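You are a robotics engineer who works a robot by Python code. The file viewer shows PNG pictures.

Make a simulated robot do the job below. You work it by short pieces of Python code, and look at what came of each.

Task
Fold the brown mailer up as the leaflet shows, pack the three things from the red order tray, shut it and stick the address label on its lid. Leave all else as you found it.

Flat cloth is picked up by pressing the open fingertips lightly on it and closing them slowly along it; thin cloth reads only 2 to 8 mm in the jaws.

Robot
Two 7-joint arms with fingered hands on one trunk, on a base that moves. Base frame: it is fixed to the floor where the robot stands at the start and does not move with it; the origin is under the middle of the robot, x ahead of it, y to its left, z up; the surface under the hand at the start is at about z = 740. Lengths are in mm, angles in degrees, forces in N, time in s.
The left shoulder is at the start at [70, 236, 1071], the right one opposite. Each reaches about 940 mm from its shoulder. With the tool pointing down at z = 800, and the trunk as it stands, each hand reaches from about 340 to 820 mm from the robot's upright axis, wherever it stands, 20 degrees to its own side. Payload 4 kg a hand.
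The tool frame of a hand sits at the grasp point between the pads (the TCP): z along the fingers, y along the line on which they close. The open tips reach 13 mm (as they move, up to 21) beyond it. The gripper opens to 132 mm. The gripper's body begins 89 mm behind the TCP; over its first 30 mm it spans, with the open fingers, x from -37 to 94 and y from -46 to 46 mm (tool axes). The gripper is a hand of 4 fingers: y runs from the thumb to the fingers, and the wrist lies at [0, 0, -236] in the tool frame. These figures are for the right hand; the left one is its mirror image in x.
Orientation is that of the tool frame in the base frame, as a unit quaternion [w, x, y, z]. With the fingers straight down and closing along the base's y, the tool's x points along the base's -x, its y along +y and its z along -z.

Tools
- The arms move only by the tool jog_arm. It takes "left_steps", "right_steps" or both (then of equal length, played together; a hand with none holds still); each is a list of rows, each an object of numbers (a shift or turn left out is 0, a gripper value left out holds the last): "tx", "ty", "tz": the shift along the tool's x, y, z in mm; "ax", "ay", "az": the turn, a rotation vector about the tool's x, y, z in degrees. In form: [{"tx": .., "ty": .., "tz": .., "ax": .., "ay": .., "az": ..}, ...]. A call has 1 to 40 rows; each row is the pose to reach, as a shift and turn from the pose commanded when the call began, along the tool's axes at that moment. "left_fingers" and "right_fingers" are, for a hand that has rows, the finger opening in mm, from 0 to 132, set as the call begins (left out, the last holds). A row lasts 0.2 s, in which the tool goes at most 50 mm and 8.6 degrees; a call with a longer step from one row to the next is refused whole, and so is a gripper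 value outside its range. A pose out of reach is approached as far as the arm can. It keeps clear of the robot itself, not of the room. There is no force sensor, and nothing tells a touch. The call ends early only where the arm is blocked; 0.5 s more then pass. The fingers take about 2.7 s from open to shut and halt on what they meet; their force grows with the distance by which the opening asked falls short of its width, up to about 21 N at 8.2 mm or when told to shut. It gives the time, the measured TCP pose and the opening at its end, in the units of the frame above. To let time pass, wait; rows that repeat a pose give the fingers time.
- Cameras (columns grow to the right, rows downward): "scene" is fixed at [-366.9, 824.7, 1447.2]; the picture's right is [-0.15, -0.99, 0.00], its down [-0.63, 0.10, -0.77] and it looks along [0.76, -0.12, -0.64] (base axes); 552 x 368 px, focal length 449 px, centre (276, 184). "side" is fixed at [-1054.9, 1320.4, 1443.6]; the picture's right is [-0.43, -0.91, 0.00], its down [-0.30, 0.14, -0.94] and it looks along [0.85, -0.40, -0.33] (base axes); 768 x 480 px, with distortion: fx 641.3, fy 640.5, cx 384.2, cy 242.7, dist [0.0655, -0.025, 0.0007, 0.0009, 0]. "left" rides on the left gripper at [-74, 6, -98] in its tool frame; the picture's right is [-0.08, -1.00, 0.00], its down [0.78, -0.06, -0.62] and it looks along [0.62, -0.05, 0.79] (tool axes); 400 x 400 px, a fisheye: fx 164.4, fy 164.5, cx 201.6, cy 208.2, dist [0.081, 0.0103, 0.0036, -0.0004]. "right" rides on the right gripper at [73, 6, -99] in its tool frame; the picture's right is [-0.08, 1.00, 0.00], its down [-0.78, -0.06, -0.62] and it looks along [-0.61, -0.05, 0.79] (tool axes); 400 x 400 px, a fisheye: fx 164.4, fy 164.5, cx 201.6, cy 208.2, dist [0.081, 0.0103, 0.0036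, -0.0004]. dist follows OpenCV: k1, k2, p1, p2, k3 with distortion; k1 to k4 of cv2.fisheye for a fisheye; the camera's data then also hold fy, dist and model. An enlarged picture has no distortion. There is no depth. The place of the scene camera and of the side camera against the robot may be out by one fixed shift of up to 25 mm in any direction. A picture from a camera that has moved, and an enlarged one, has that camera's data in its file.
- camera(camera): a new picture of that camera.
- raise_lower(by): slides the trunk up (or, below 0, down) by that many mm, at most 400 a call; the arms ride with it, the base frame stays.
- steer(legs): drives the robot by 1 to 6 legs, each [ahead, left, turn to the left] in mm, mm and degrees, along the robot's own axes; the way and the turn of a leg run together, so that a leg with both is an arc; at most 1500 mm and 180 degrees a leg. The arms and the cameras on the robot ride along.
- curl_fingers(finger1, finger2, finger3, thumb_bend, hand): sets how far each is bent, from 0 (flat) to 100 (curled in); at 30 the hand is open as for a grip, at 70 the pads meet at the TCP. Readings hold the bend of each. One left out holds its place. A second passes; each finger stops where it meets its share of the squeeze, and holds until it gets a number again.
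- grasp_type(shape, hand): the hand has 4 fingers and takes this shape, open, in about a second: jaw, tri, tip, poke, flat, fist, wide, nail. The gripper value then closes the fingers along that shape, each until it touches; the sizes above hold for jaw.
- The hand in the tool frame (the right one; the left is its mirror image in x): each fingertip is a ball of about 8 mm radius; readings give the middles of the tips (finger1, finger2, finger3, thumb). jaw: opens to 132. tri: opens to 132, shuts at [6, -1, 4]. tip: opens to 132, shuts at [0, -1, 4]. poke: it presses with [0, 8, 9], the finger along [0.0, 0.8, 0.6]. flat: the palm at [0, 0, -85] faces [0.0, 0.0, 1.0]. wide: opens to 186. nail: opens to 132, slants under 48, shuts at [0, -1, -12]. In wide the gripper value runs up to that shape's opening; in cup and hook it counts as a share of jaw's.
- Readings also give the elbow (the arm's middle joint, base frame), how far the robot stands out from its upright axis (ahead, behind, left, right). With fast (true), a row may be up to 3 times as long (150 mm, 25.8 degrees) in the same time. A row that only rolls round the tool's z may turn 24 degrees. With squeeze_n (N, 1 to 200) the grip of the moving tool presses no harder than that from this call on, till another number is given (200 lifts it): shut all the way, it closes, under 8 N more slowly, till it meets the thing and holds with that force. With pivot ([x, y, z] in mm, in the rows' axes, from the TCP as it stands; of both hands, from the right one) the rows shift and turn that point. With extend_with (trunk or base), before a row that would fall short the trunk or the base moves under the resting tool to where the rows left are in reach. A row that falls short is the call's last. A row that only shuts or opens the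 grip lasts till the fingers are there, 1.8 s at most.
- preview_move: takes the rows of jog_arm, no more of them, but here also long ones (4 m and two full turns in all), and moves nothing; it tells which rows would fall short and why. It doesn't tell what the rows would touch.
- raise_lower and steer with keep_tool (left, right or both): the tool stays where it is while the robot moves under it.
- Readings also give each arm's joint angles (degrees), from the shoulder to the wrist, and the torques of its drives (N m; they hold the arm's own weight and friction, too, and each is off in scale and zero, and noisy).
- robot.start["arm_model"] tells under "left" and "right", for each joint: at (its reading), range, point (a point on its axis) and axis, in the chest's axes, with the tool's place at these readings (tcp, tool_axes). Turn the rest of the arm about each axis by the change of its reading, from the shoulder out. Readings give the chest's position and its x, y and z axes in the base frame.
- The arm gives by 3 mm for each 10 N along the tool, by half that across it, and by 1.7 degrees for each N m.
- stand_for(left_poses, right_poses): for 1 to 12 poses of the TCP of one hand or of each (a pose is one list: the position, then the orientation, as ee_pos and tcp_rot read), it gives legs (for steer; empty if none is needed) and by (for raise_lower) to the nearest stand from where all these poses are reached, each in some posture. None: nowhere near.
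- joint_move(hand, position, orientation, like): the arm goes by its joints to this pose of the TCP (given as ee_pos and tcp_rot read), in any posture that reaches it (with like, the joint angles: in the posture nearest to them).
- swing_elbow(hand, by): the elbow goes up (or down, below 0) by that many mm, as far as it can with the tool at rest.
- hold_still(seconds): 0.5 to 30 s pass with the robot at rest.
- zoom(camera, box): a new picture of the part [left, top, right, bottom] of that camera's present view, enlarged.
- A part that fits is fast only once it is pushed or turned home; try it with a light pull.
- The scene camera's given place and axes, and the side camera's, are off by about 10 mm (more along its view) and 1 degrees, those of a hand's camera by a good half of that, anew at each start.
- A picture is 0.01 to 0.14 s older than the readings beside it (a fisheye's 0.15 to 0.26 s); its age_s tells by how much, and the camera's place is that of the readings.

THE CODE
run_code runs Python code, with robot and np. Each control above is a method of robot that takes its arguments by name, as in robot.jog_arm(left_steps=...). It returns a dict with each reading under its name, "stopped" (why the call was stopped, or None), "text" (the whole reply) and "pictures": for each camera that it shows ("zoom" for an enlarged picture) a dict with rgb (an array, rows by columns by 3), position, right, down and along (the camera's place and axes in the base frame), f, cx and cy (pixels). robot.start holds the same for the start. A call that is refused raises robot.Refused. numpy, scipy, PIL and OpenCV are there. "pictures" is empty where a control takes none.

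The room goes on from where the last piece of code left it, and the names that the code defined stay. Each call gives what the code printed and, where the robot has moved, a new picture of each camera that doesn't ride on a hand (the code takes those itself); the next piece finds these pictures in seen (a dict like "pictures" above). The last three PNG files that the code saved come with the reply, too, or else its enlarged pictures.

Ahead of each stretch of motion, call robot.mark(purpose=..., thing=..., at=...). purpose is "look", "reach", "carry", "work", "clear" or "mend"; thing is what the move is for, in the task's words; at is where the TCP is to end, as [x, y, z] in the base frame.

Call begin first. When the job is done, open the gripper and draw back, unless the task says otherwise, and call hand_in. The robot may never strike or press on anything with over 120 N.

Request:
begin()

```text
The code runs in /workdir/runs/start0.
clock: 0.0
left_ee_pos: [331.9, 412.2, 1027.8]
left_tcp_rot: [-0.002, 0.0, 1.0, 0.001]
left_gripper_width: 132.0
left_shape: jaw
left_bend: [30.0, 30.0, 30.0, 30.0]
left_fingertips: [[-23.5, 73.5, 5.1], [-0.1, 73.7, 4.9], [23.0, 74.1, 5.4], [0.5, -76.3, 4.1]]
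left_joint angles: [14.6, 139.9, 7.3, 125.7, -75.3, 51.7, -140.8]
left_joint torques: [6.47, 9.59, 3.59, -8.18, -0.1, 0.01, 0.0]
left_elbow: [33.2, 456.0, 1339.3]
right_ee_pos: [532.1, 18.1, 950.8]
right_tcp_rot: [0.001, 0.0, 1.0, 0.0]
right_gripper_width: 131.9
right_shape: jaw
right_bend: [30.0, 30.0, 30.0, 30.0]
right_fingertips: [[23.2, 73.6, 4.6], [-0.5, 74.0, 4.9], [-23.1, 74.1, 4.4], [-0.4, -74.4, 4.3]]
right_joint angles: [123.7, 6.4, -105.3, 82.2, -83.1, 34.7, 73.6]
right_joint torques: [19.28, 3.54, 5.63, -4.95, 0.24, 0.21, 0.04]
right_elbow: [362.7, -243.0, 1258.4]
trunk travel left (down, up): [-550.0, 390.0]
robot x, y, heading: [-0.4, -1.9, 0.1]
stands out: [583.0, 288.0, 560.0, 296.0]
chest position: [2.5, 17.5, 1073.6]
chest axes: [[1.0, -0.0002, -0.0021], [0.0001, 0.9999, -0.0161], [0.0021, 0.0161, 0.9999]]
at 0 s; pictures: scene, side
```

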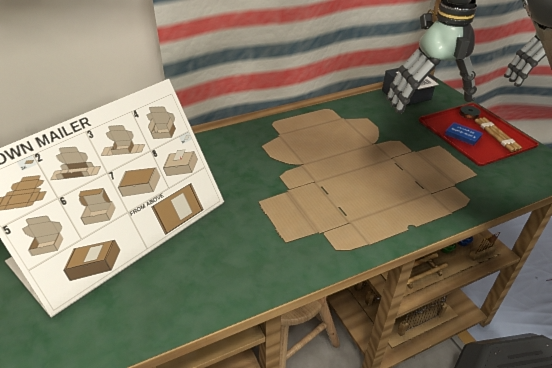

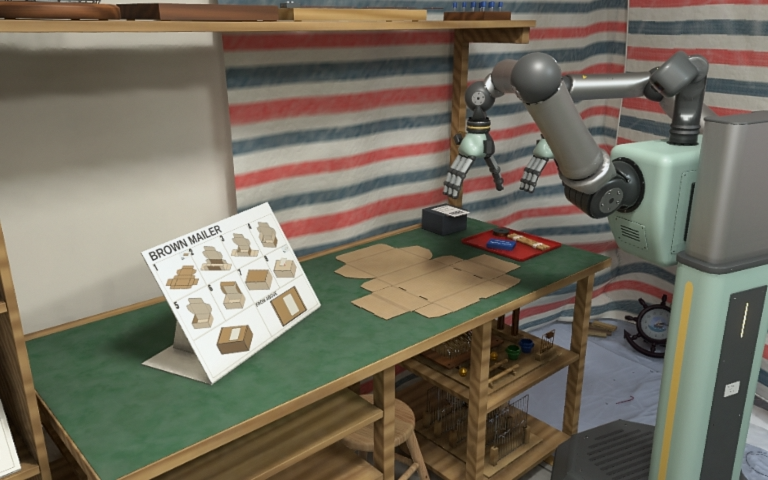

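```python
from PIL import Image
import cv2, json
def save(p,name):
    Image.fromarray(np.asarray(p['rgb']).astype(np.uint8)).save(name)
print(robot.start.keys())
print(robot.start['arm_model'])
for i,(cam,box) in enumerate([('scene',[0,70,240,320]),('side',[135,195,330,390]),('scene',[250,90,490,260])]):
    r=robot.zoom(camera=cam,box=box)
    p=r['pictures']['zoom']
    print({k:v for k,v in p.items() if k!='rgb'},p['rgb'].shape)
    save(p,f'z{i}.png')
```

```text
dict_keys(['stopped', 'text', 'clock', 'left_ee_pos', 'left_tcp_rot', 'left_gripper_width', 'left_shape', 'left_bend', 'left_fingertips', 'left_joint angles', 'left_joint torques', 'left_elbow', 'right_ee_pos', 'right_tcp_rot', 'right_gripper_width', 'right_shape', 'right_bend', 'right_fingertips', 'right_joint angles', 'right_joint torques', 'right_elbow', 'trunk travel left (down, up)', 'robot x, y, heading', 'stands out', 'chest position', 'chest axes', 'pictures', 'arm_model'])
{'left': {'at': [14.62, 139.92, 7.26, 125.73, -75.31, 51.75, -140.79], 'range': [[-66.0, 170.0], [-23.0, 147.0], [-147.0, 147.0], [2.0, 144.0], [-84.0, 84.0], [-115.0, 115.0], [-172.0, 172.0]], 'point': [[67.8, 145.1, 0.7], [67.8, 218.3, 1.9], [47.5, 284.2, 80.1], [29.6, 434.6, 272.8], [287.2, 322.3, 250.2], [326.2, 371.6, 203.2], [326.3, 373.4, 148.3]], 'axis': [[0.0, -0.9999, -0.0161], [0.9671, -0.0041, 0.2544], [0.1947, -0.6319, -0.7502], [0.2846, 0.7683, -0.5733], [-0.3901, -0.4535, -0.8014], [-0.7749, 0.6318, 0.0197], [-0.0016, -0.0331, 0.9995]], 'slides': [False, False, False, False, False, False, False], 'tcp': [326.6, 379.4, -33.0], 'tool_axes': [[-1.0, 0.0, -0.0016], [0.0, 0.9995, 0.0331], [0.0016, 0.0331, -0.9995]]}, 'right': {'at': [123.66, 6.43, -105.28, 82.22, -83.11, 34.69, 73.65], 'range': [[-66.0, 170.0], [-23.0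, 147.0], [-147.0, 147.0], [2.0, 144.0], [-84.0, 84.0], [-115.0, 115.0], [-172.0, 172.0]], 'point': [[67.8, -179.4, -4.5], [67.8, -252.6, -5.7], [153.9, -265.2, 51.7], [362.1, -264.5, 181.1], [483.7, -10.1, 179.8], [526.9, -20.7, 115.1], [527.1, -18.9, 60.2]], 'axis': [[0.0, -0.9999, -0.0161], [0.5559, 0.0134, -0.8311], [0.826, -0.1209, 0.5505], [-0.5118, 0.2486, 0.8224], [0.7864, -0.2498, 0.5649], [0.282, 0.9589, 0.0314], [0.0042, 0.0315, -0.9995]], 'slides': [False, False, False, False, False, False, False], 'tcp': [527.9, -13.2, -121.1], 'tool_axes': [[-1.0, 0.0007, -0.0042], [0.0005, 0.9995, 0.0315], [0.0042, 0.0315, -0.9995]]}}
{'position': array([-366.9,  824.7, 1447.2]), 'right': array([-0.1525, -0.9883,  0.    ]), 'down': array([-0.6311,  0.0974, -0.7696]), 'along': array([ 0.7606, -0.1173, -0.6385]), 'f': 661.4, 'cx': 406.3, 'cy': 167.8, 'age_s': 0.059} (368, 552, 3)
{'position': array([-1054.9,  1320.4,  1443.6]), 'right': array([-0.4254, -0.905 ,  0.    ]), 'down': array([-0.2991,  0.1406, -0.9438]), 'along': array([ 0.8541, -0.4015, -0.3305]), 'f': 1581.8, 'cx': 755.3, 'cy': 117.7, 'age_s': 0.115} (480, 768, 3)
{'position': array([-366.9,  824.7, 1447.2]), 'right': array([-0.1525, -0.9883,  0.    ]), 'down': array([-0.6311,  0.0974, -0.7696]), 'along': array([ 0.7606, -0.1173, -0.6385]), 'f': 972.6, 'cx': 72.5, 'cy': 203.5, 'age_s': 0.059} (368, 552, 3)
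at 0 s; pictures: z0.png, z1.png, z2.png
```

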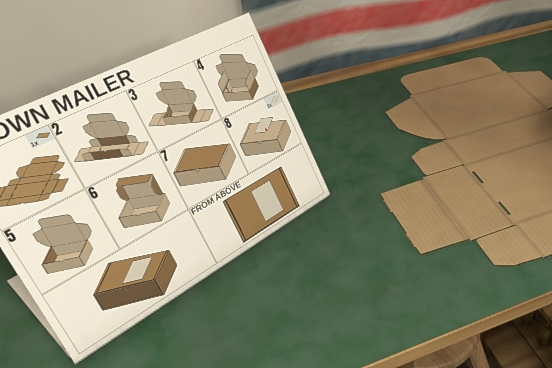

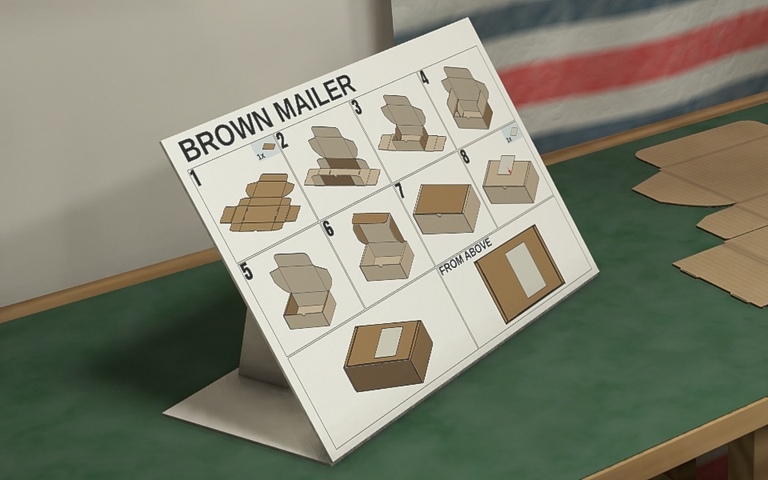

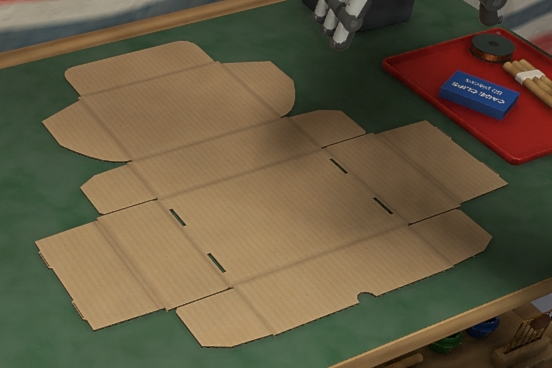

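```python
def zoom(cam,box,name=None,up=1):
    r=robot.zoom(camera=cam,box=box)
    p=r['pictures']['zoom']
    if name:
        im=Image.fromarray(np.asarray(p['rgb']).astype(np.uint8))
        if up!=1: im=im.resize((int(im.width*up),int(im.height*up)),Image.LANCZOS)
        im.save(name)
    return p
zoom('scene',[0,135,105,215],'z0.png',2)
zoom('scene',[95,95,205,185],'z1.png',2)
zoom('scene',[10,175,130,265],'z2.png',2)
```

```text
at 0 s; pictures: z0.png, z1.png, z2.png
```

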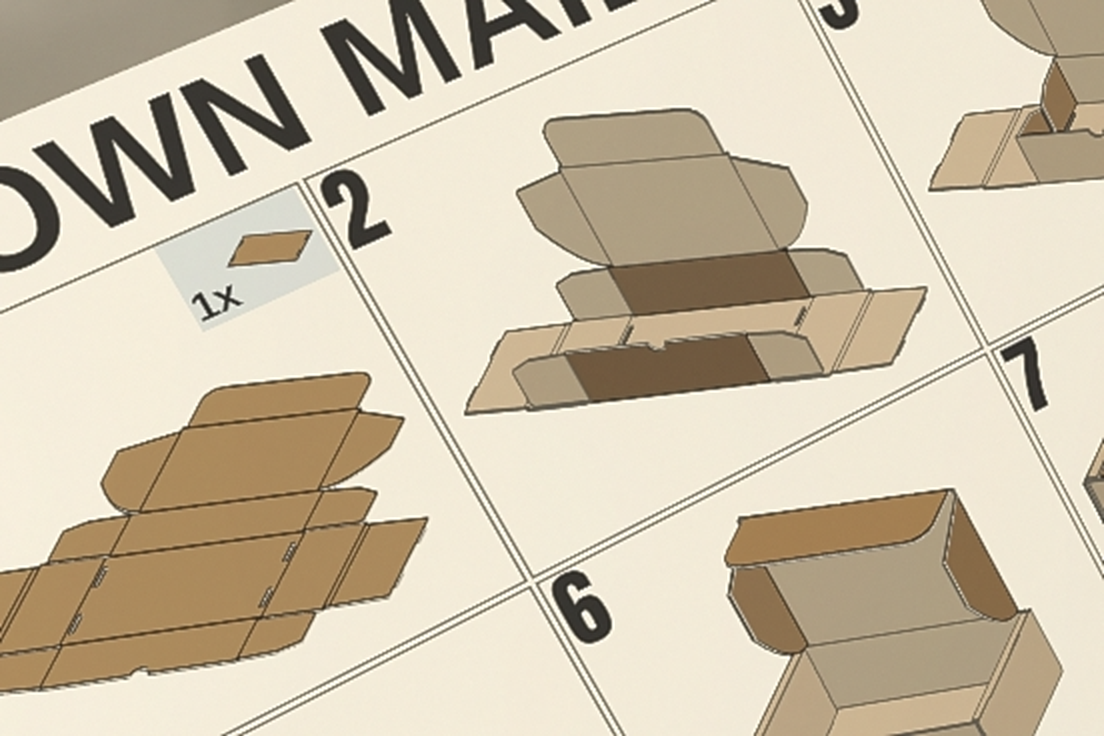

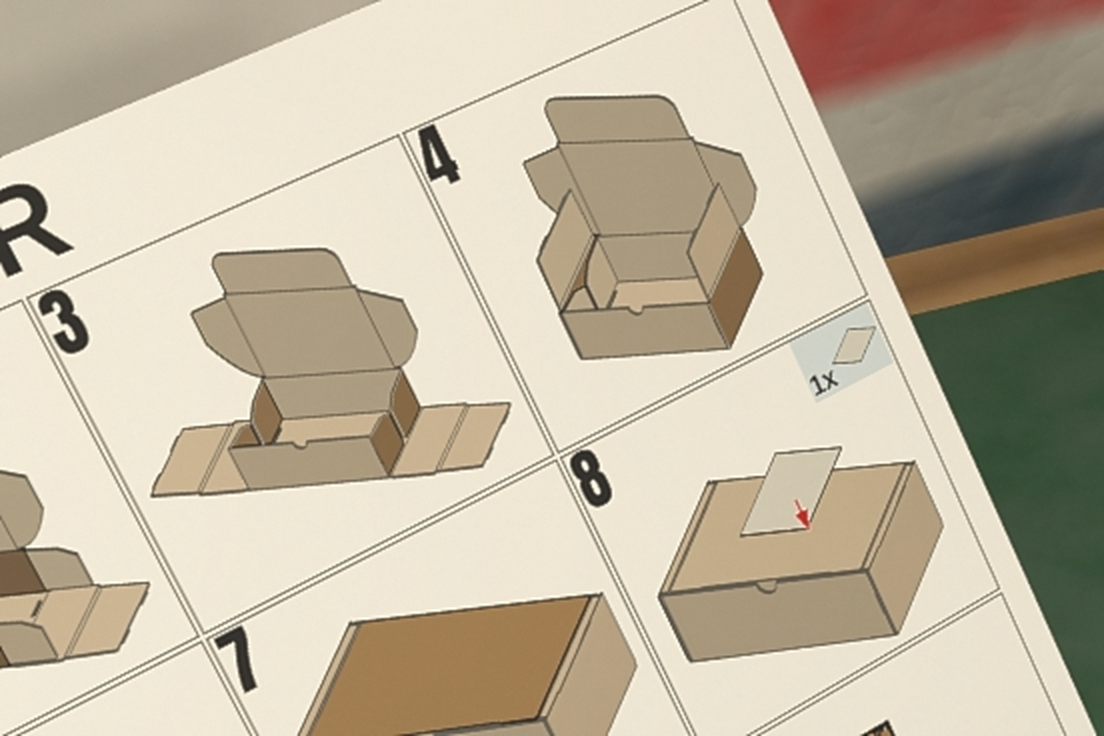

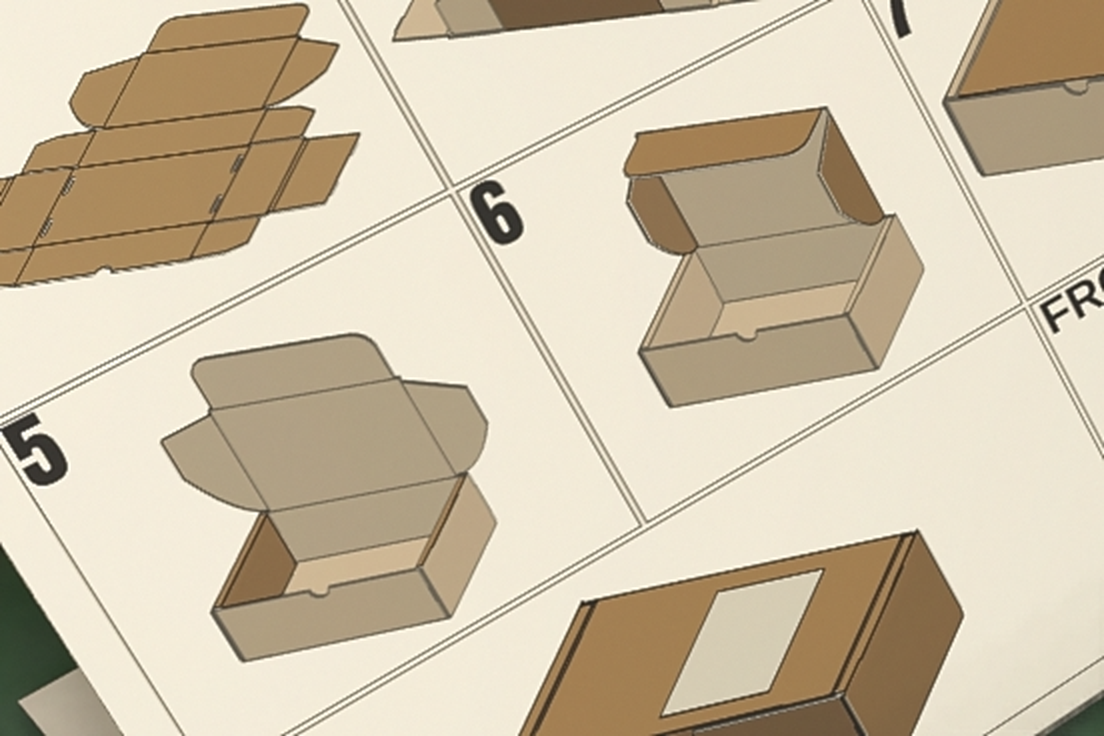

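```python
zoom('side',[155,238,245,295],'z0.png',1.5)
zoom('side',[220,212,310,290],'z1.png',1.5)
zoom('side',[175,268,310,360],'z2.png',1.5)
```

```text
at 0 s; pictures: z0.png, z1.png, z2.png
```

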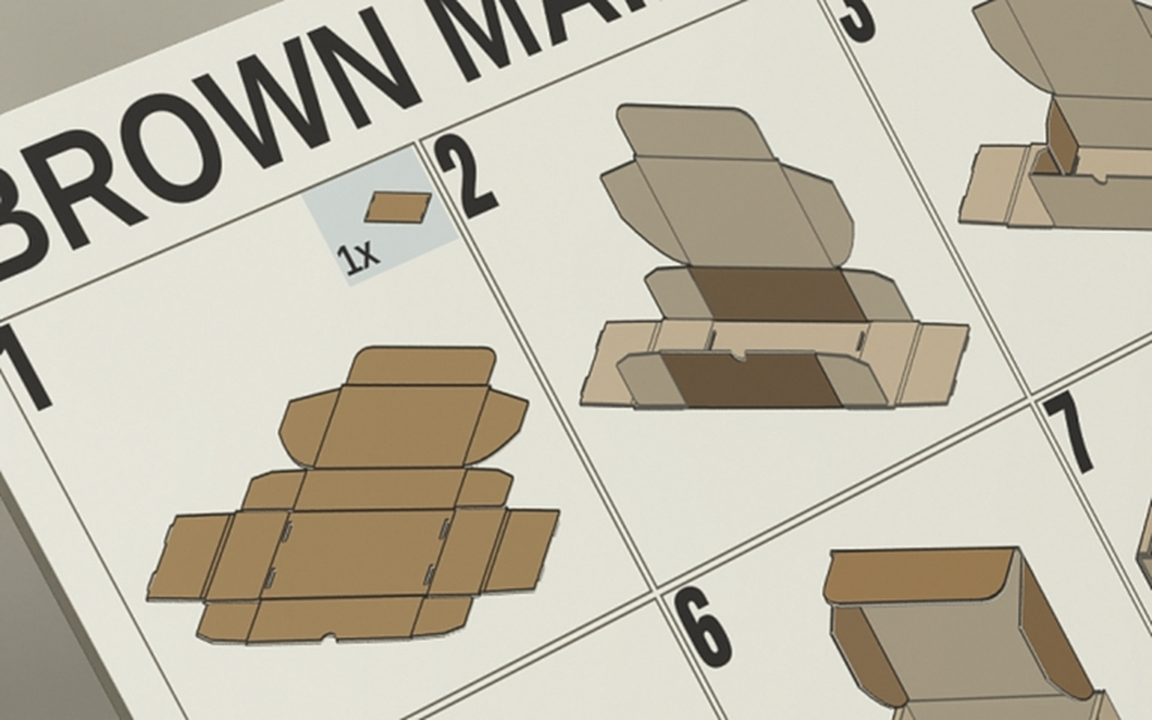

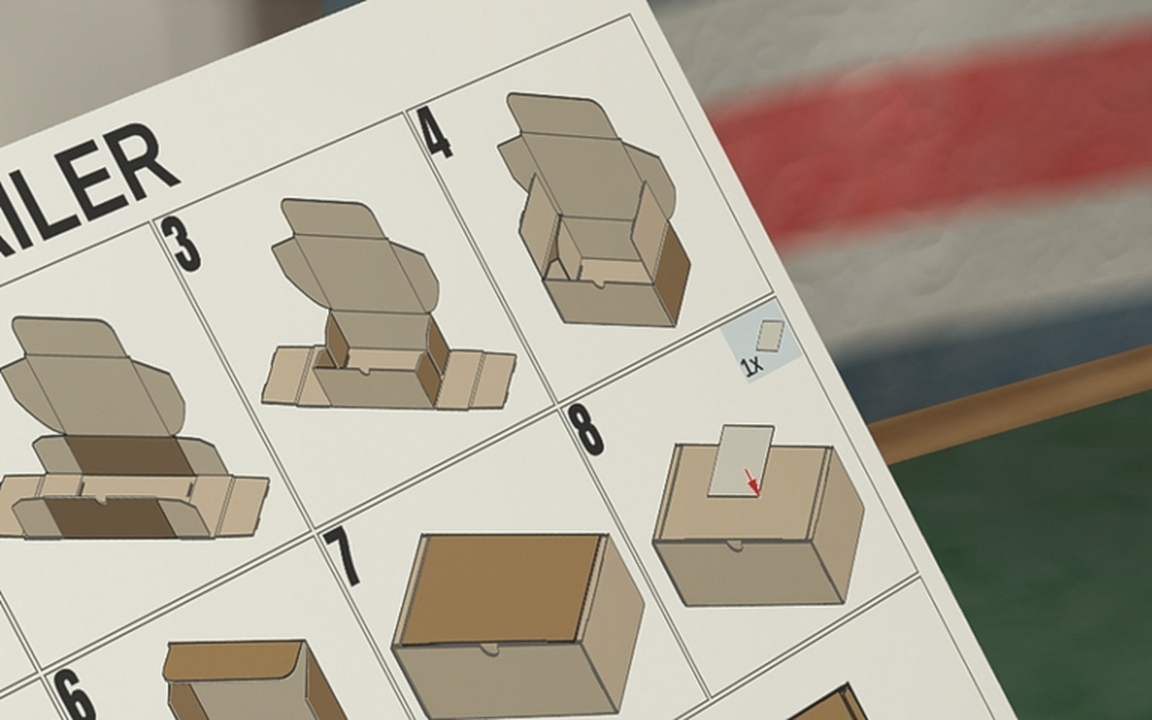

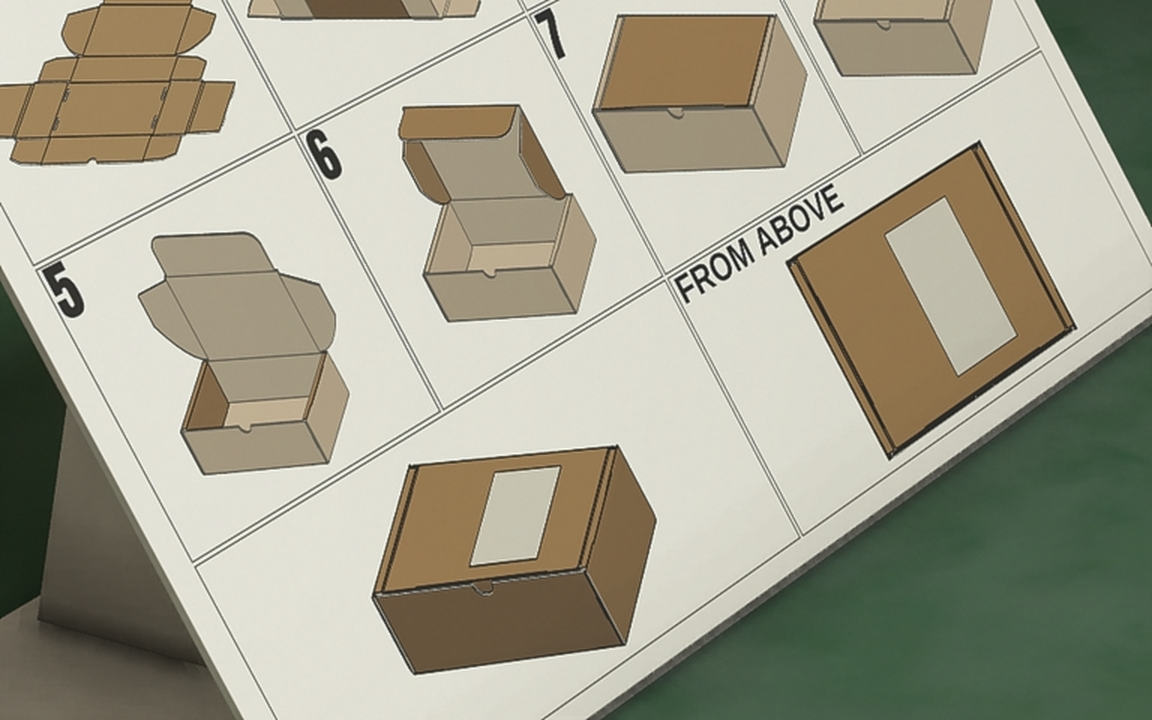

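```python
def cam(c,name=None,up=2):
    r=robot.camera(camera=c)
    p=r['pictures'][c]
    if name:
        im=Image.fromarray(np.asarray(p['rgb']).astype(np.uint8))
        if up!=1: im=im.resize((int(im.width*up),int(im.height*up)),Image.LANCZOS)
        im.save(name)
    return p
pl0=cam('left','z0.png'); pr0=cam('right','z1.png')
for p in (pl0,pr0): print({k:v for k,v in p.items() if k!='rgb'})
zoom('scene',[370,55,552,175],'z2.png',2)
```

```text
{'position': array([ 403.7,  417.8, 1126.3]), 'right': array([ 0.0762, -0.9971, -0.0021]), 'down': array([-0.7822, -0.0611,  0.6201]), 'along': array([-0.6183, -0.0456, -0.7846]), 'f': 164.4, 'cx': 201.6, 'cy': 208.2, 'fy': 164.5, 'dist': array([ 0.081 ,  0.0103,  0.0036, -0.0004]), 'model': 'fisheye', 'age_s': 0.192}
{'position': array([ 458.5,   23.6, 1050.8]), 'right': array([ 0.0785,  0.9969, -0.0024]), 'down': array([ 0.7851, -0.0603,  0.6165]), 'along': array([ 0.6144, -0.0503, -0.7874]), 'f': 164.4, 'cx': 201.6, 'cy': 208.2, 'fy': 164.5, 'dist': array([ 0.081 ,  0.0103,  0.0036, -0.0004]), 'model': 'fisheye', 'age_s': 0.197}
at 0 s; pictures: z0.png, z1.png, z2.png
```

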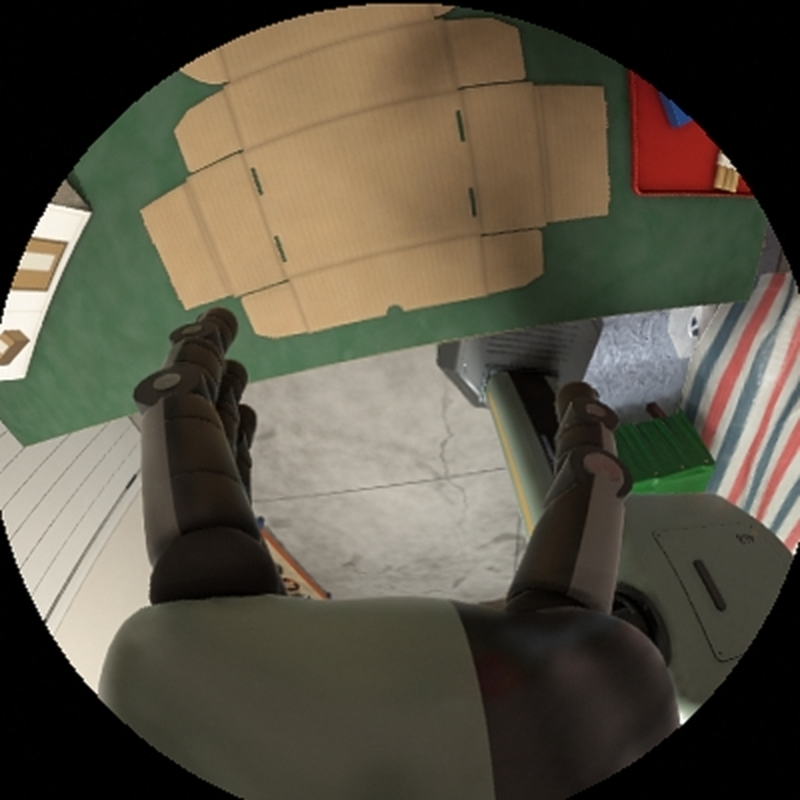

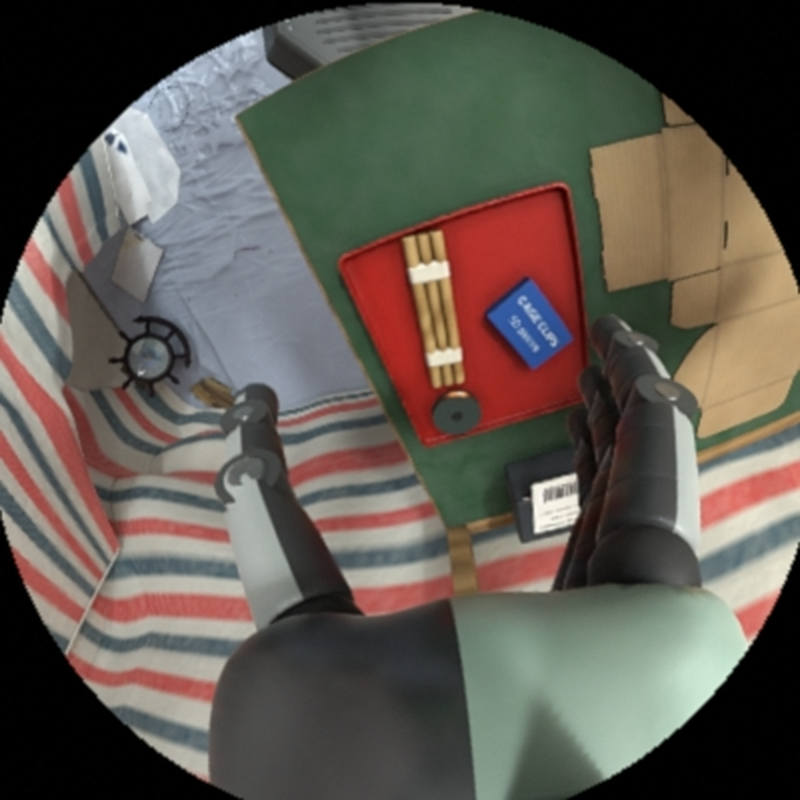

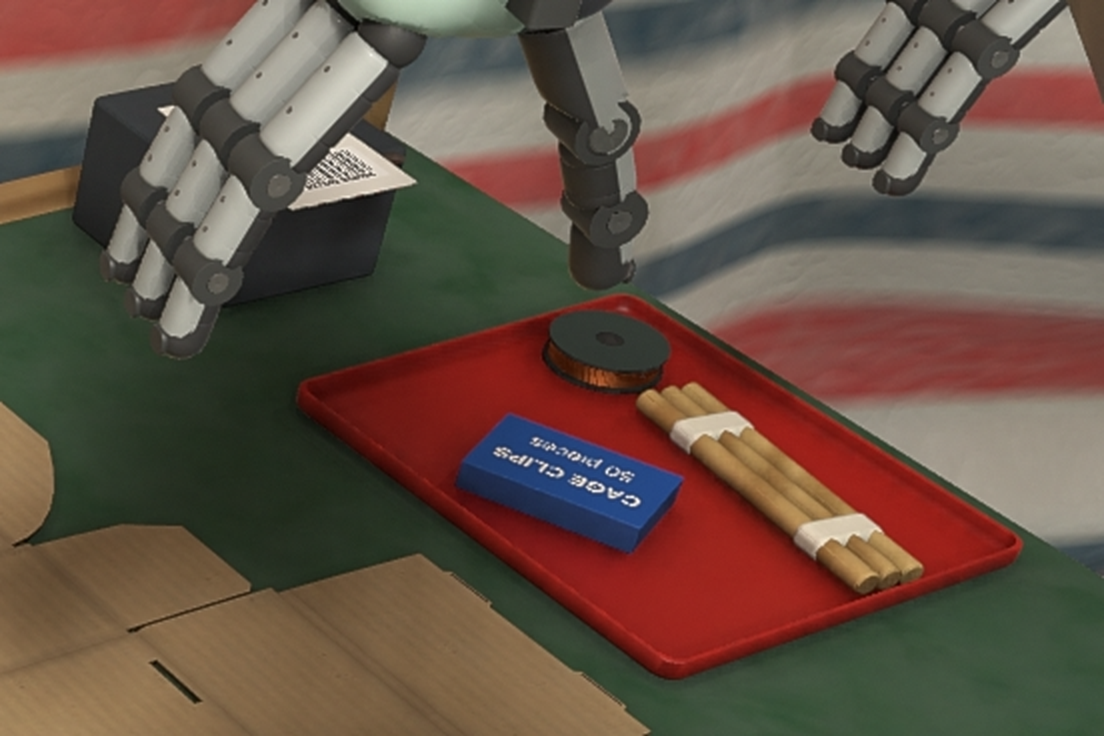

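```python
from scipy.spatial.transform import Rotation as Rot
from PIL import ImageDraw
def proj(p,P):
    P=np.atleast_2d(np.asarray(P,float))
    d=P-np.asarray(p['position'])
    x=d@np.asarray(p['right']);y=d@np.asarray(p['down']);z=d@np.asarray(p['along'])
    fx=p['f'];fy=p.get('fy',fx)
    if p.get('model')=='fisheye':
        r=np.hypot(x,y);th=np.arctan2(r,z);k=p['dist']
        td=th*(1+k[0]*th**2+k[1]*th**4+k[2]*th**6+k[3]*th**8)
        s=td/np.maximum(r,1e-9)
        return np.stack([fx*x*s+p['cx'],fy*y*s+p['cy']],1)
    a=x/z;b=y/z
    if p.get('dist') is not None:
        k1,k2,p1,p2,k3=p['dist'];r2=a*a+b*b;f=1+k1*r2+k2*r2**2+k3*r2**3
        a,b=a*f+2*p1*a*b+p2*(r2+2*a*a),b*f+p1*(r2+2*b*b)+2*p2*a*b
    return np.stack([fx*a+p['cx'],fy*b+p['cy']],1)
def ray(p,uv):
    u,v=uv;fx=p['f'];fy=p.get('fy',fx)
    a=(u-p['cx'])/fx;b=(v-p['cy'])/fy
    if p.get('model')=='fisheye':
        td=np.hypot(a,b);th=td;k=p['dist']
        for _ in range(30):
            f=th*(1+k[0]*th**2+k[1]*th**4+k[2]*th**6+k[3]*th**8)-td
            df=1+3*k[0]*th**2+5*k[1]*th**4+7*k[2]*th**6+9*k[3]*th**8
            th-=f/df
        s=np.sin(th)/max(td,1e-9);d=np.array([a*s,b*s,np.cos(th)])
    else:
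        if p.get('dist') is not None:
            q=cv2.undistortPoints(np.array([[[u,v]]],float),np.array([[fx,0,p['cx']],[0,fy,p['cy']],[0,0,1]]),np.array(p['dist']))[0,0];a,b=q
        d=np.array([a,b,1.])
    D=d[0]*np.asarray(p['right'])+d[1]*np.asarray(p['down'])+d[2]*np.asarray(p['along'])
    return np.asarray(p['position'],float),D/np.linalg.norm(D)
def onz(p,uv,z):
    o,d=ray(p,uv);return o+d*(z-o[2])/d[2]
def tri(*obs):
    A=np.zeros((3,3));b=np.zeros(3)
    for p,uv in obs:
        o,d=ray(p,uv);M=np.eye(3)-np.outer(d,d);A+=M;b+=M@o
    X=np.linalg.solve(A,b)
    return X,[float(np.linalg.norm(np.cross(X-ray(p,uv)[0],ray(p,uv)[1]))) for p,uv in obs]
def ortho(p,x0,x1,y0,y1,z,s=2,name=None,grid=50):
    # up = +x, right = -y
    xs=x1-np.arange(int((x1-x0)*s))/s; ys=y1-np.arange(int((y1-y0)*s))/s
    X,Y=np.meshgrid(xs,ys,indexing='ij')
    uv=proj(p,np.stack([X.ravel(),Y.ravel(),np.full(X.size,z)],1)).astype(np.float32)
    im=cv2.remap(np.asarray(p['rgb']).astype(np.uint8),uv[:,0].reshape(X.shape),uv[:,1].reshape(X.shape),cv2.INTER_CUBIC)
    if name:
        I=Image.fromarray(im);d=ImageDraw.Draw(I,'RGBA')
        if grid:
            for x in range(int(np.ceil(x0/grid))*grid,int(x1),grid):
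                d.line([(0,(x1-x)*s),(I.width,(x1-x)*s)],fill=(255,255,0,70));d.text((2,(x1-x)*s),str(x),fill=(255,255,255))
            for y in range(int(np.ceil(y0/grid))*grid,int(y1),grid):
                d.line([((y1-y)*s,0),((y1-y)*s,I.height)],fill=(255,255,0,70));d.text(((y1-y)*s,2),str(y),fill=(255,255,255))
        I.save(name)
    return im
ps0=zoom('scene',[250,90,490,260]); pd0=zoom('side',[325,230,535,330])
ortho(ps0,250,800,100,720,742,1.6,'z0.png')
ortho(pd0,250,800,100,720,742,1.6,'z1.png')
ortho(pl0,250,800,100,720,742,1.6,'z2.png');
```

```text
at 0 s; pictures: z0.png, z1.png, z2.png
```

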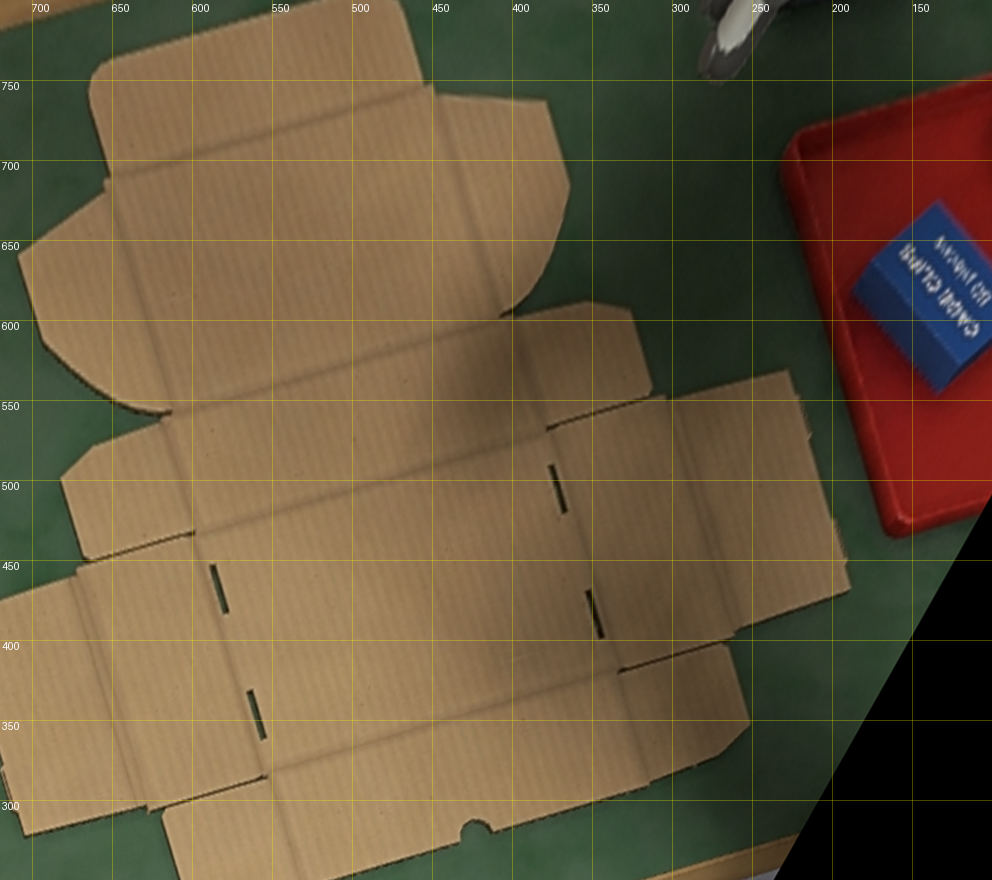

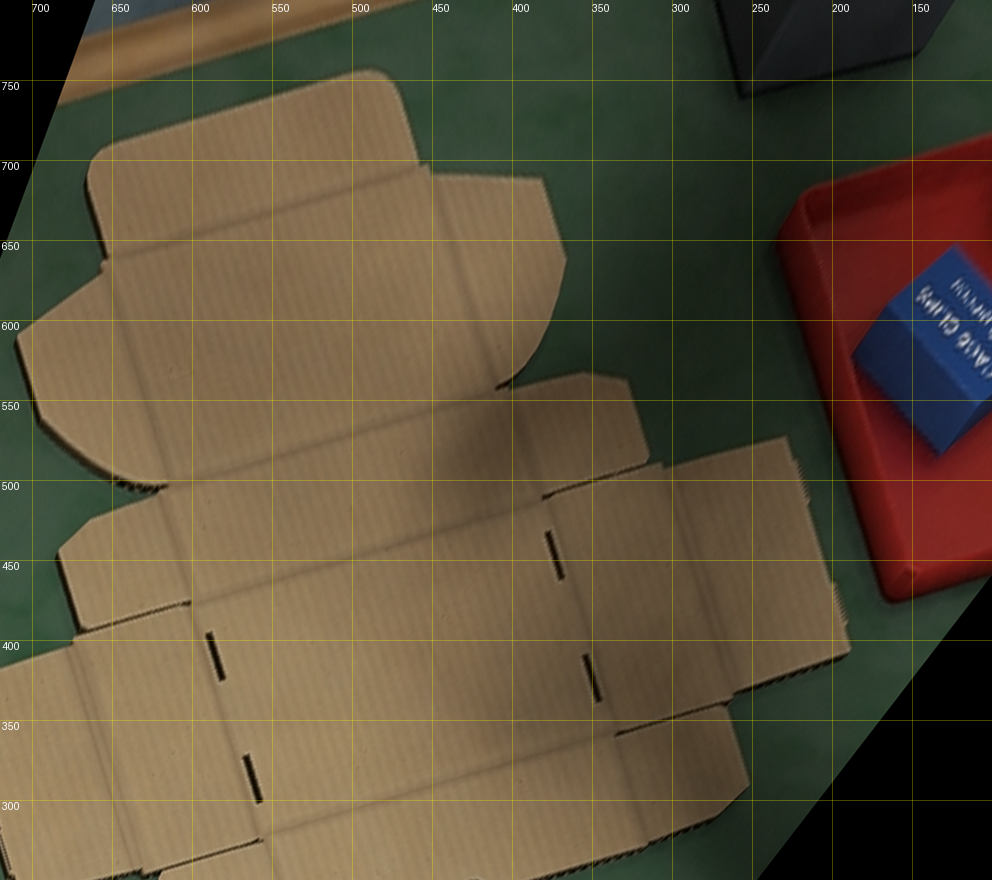

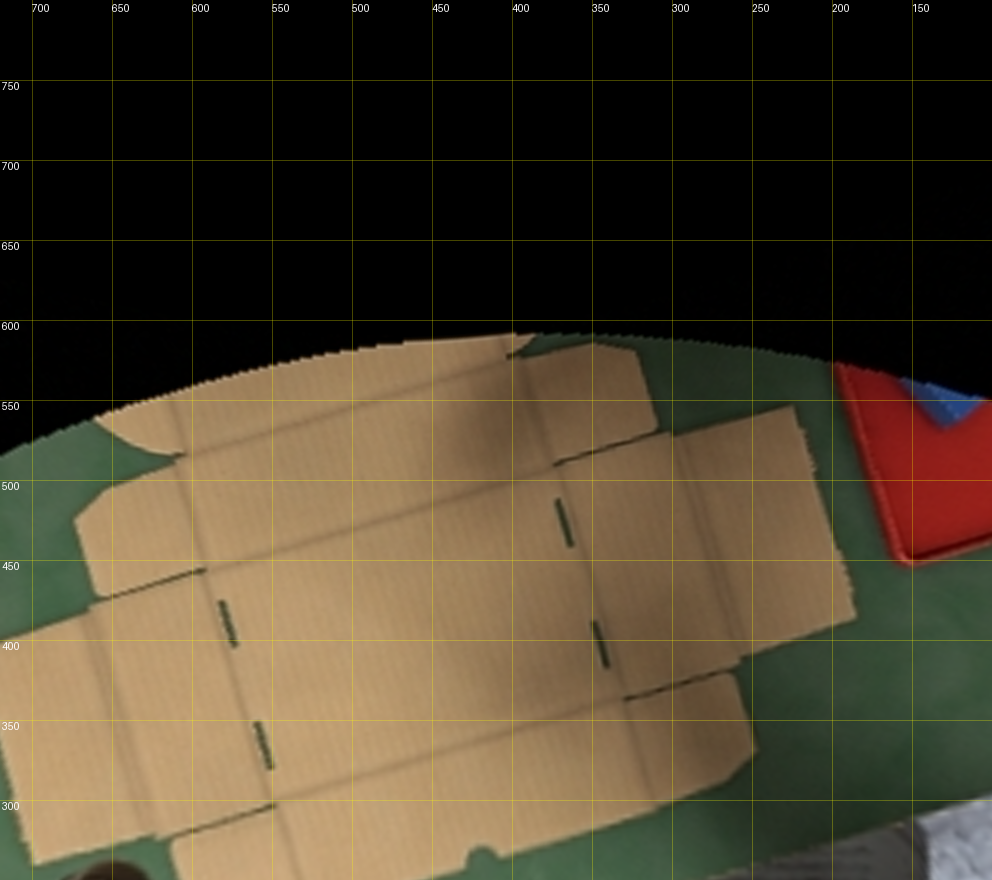

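```python
zoom('side',[345,275,455,325],'z0.png',1.5)
zoom('side',[420,250,530,320],'z1.png',1.5)
zoom('side',[328,235,438,295],'z2.png',1.5)
```

```text
at 0 s; pictures: z0.png, z1.png, z2.png
```

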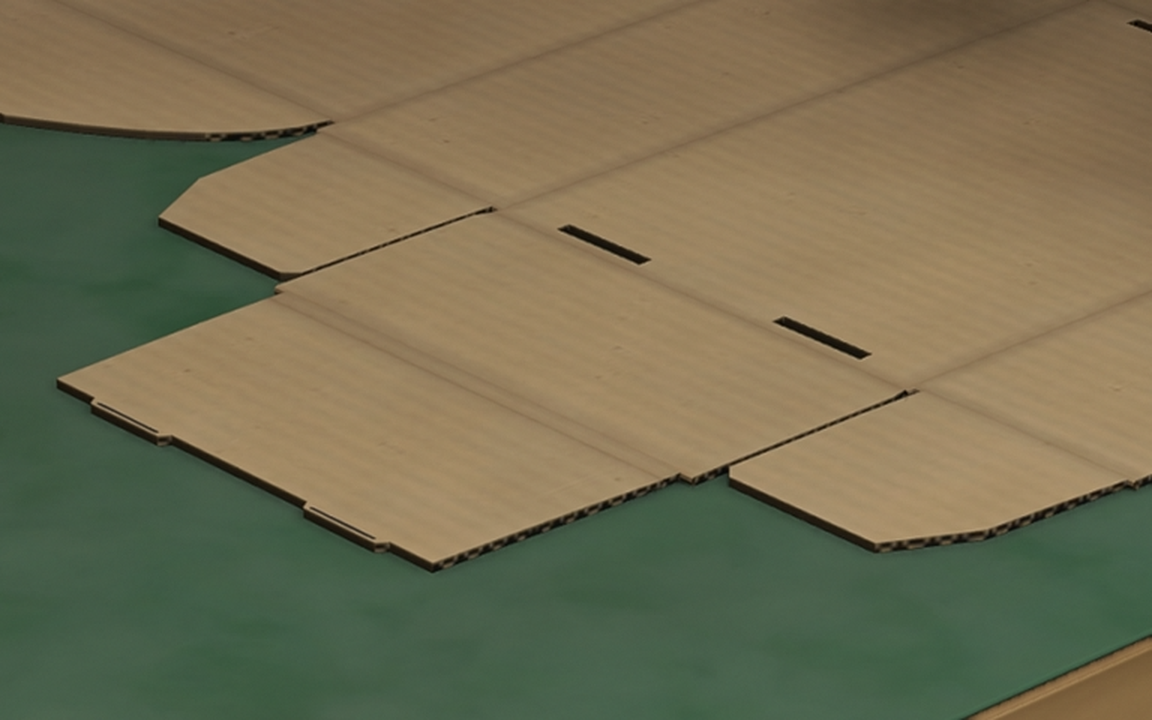

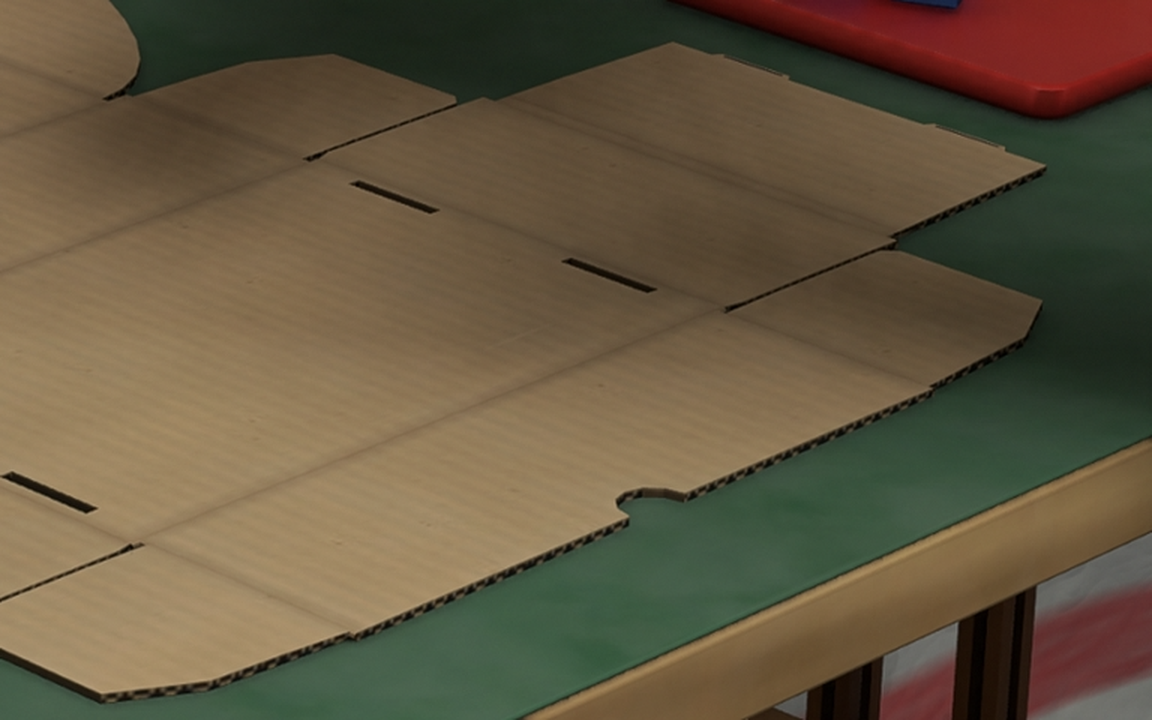

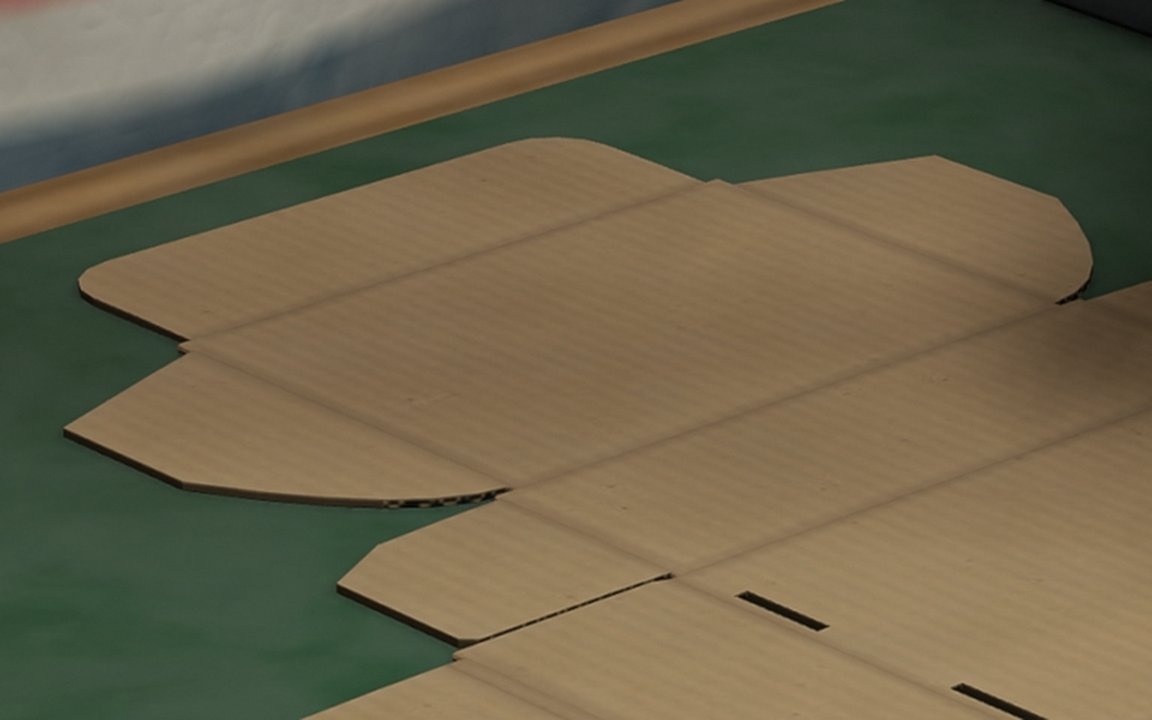

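```python
def mosaic(camn,box,step):
    out=[]
    l,t,r,b=box
    for y in np.arange(t,b,step[1]*0.9):
        for x in np.arange(l,r,step[0]*0.9):
            W,H={'scene':(552,368),'side':(768,480)}.get(camn,(400,400))
            x=min(x,W-step[0]);y=min(y,H-step[1])
            out.append(zoom(camn,[int(x),int(y),int(x+step[0]),int(y+step[1])]))
    return out
MS=mosaic('scene',[250,100,480,255],(92,61))
MD=mosaic('side',[330,235,525,325],(128,80))
print(len(MS),len(MD))
def orthoF(ps,O,ang,u0,u1,v0,v1,z,s=2,name=None,grid=50):
    # frame: origin O(xy), u along 'depth' (angle ang from +x), v to the left. picture: up=+u, left=+v
    if isinstance(ps,dict): ps=[ps]
    us=u1-np.arange(int((u1-u0)*s))/s; vs=v1-np.arange(int((v1-v0)*s))/s
    U,V=np.meshgrid(us,vs,indexing='ij');c,sn=np.cos(np.radians(ang)),np.sin(np.radians(ang))
    P=np.stack([O[0]+c*U.ravel()-sn*V.ravel(),O[1]+sn*U.ravel()+c*V.ravel(),np.full(U.size,z)],1)
    im=np.zeros(U.shape+(3,),np.uint8);best=np.full(U.shape,-1e9)
    for p in ps:
        uv=proj(p,P).astype(np.float32);H,W=p['rgb'].shape[:2]
        a=uv[:,0].reshape(U.shape);b=uv[:,1].reshape(U.shape)
        m=np.minimum(np.minimum(a,W-a),np.minimum(b,H-b))
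        t=cv2.remap(np.asarray(p['rgb']).astype(np.uint8),a,b,cv2.INTER_CUBIC)
        k=(m>best)&(m>0);im[k]=t[k];best[k]=m[k]
    if name:
        I=Image.fromarray(im);d=ImageDraw.Draw(I,'RGBA')
        if grid:
            for x in range(int(np.ceil(u0/grid))*grid,int(u1),grid):
                d.line([(0,(u1-x)*s),(I.width,(u1-x)*s)],fill=(255,255,0,60));d.text((2,(u1-x)*s),str(x),fill=(255,255,255))
            for y in range(int(np.ceil(v0/grid))*grid,int(v1),grid):
                d.line([((v1-y)*s,0),((v1-y)*s,I.height)],fill=(255,255,0,60));d.text(((v1-y)*s,2),str(y),fill=(255,255,255))
        I.save(name)
    return im
orthoF(MS,[424,466],16,-200,420,-300,300,743,1.8,'z0.png')
orthoF(MD,[382,468],16,-200,420,-300,300,743,1.8,'z1.png')
p=zoom('left',[60,0,320,180],'z2.png',2); print({k:v for k,v in p.items() if k!='rgb'})
```

```text
9 4
{'position': array([ 403.7,  417.8, 1126.3]), 'right': array([ 0.0762, -0.9971, -0.0021]), 'down': array([-0.7822, -0.0611,  0.6201]), 'along': array([-0.6183, -0.0456, -0.7846]), 'f': 93.2, 'cx': 199.8, 'cy': 199.8, 'age_s': 0.192}
at 0 s; pictures: z0.png, z1.png, z2.png
```

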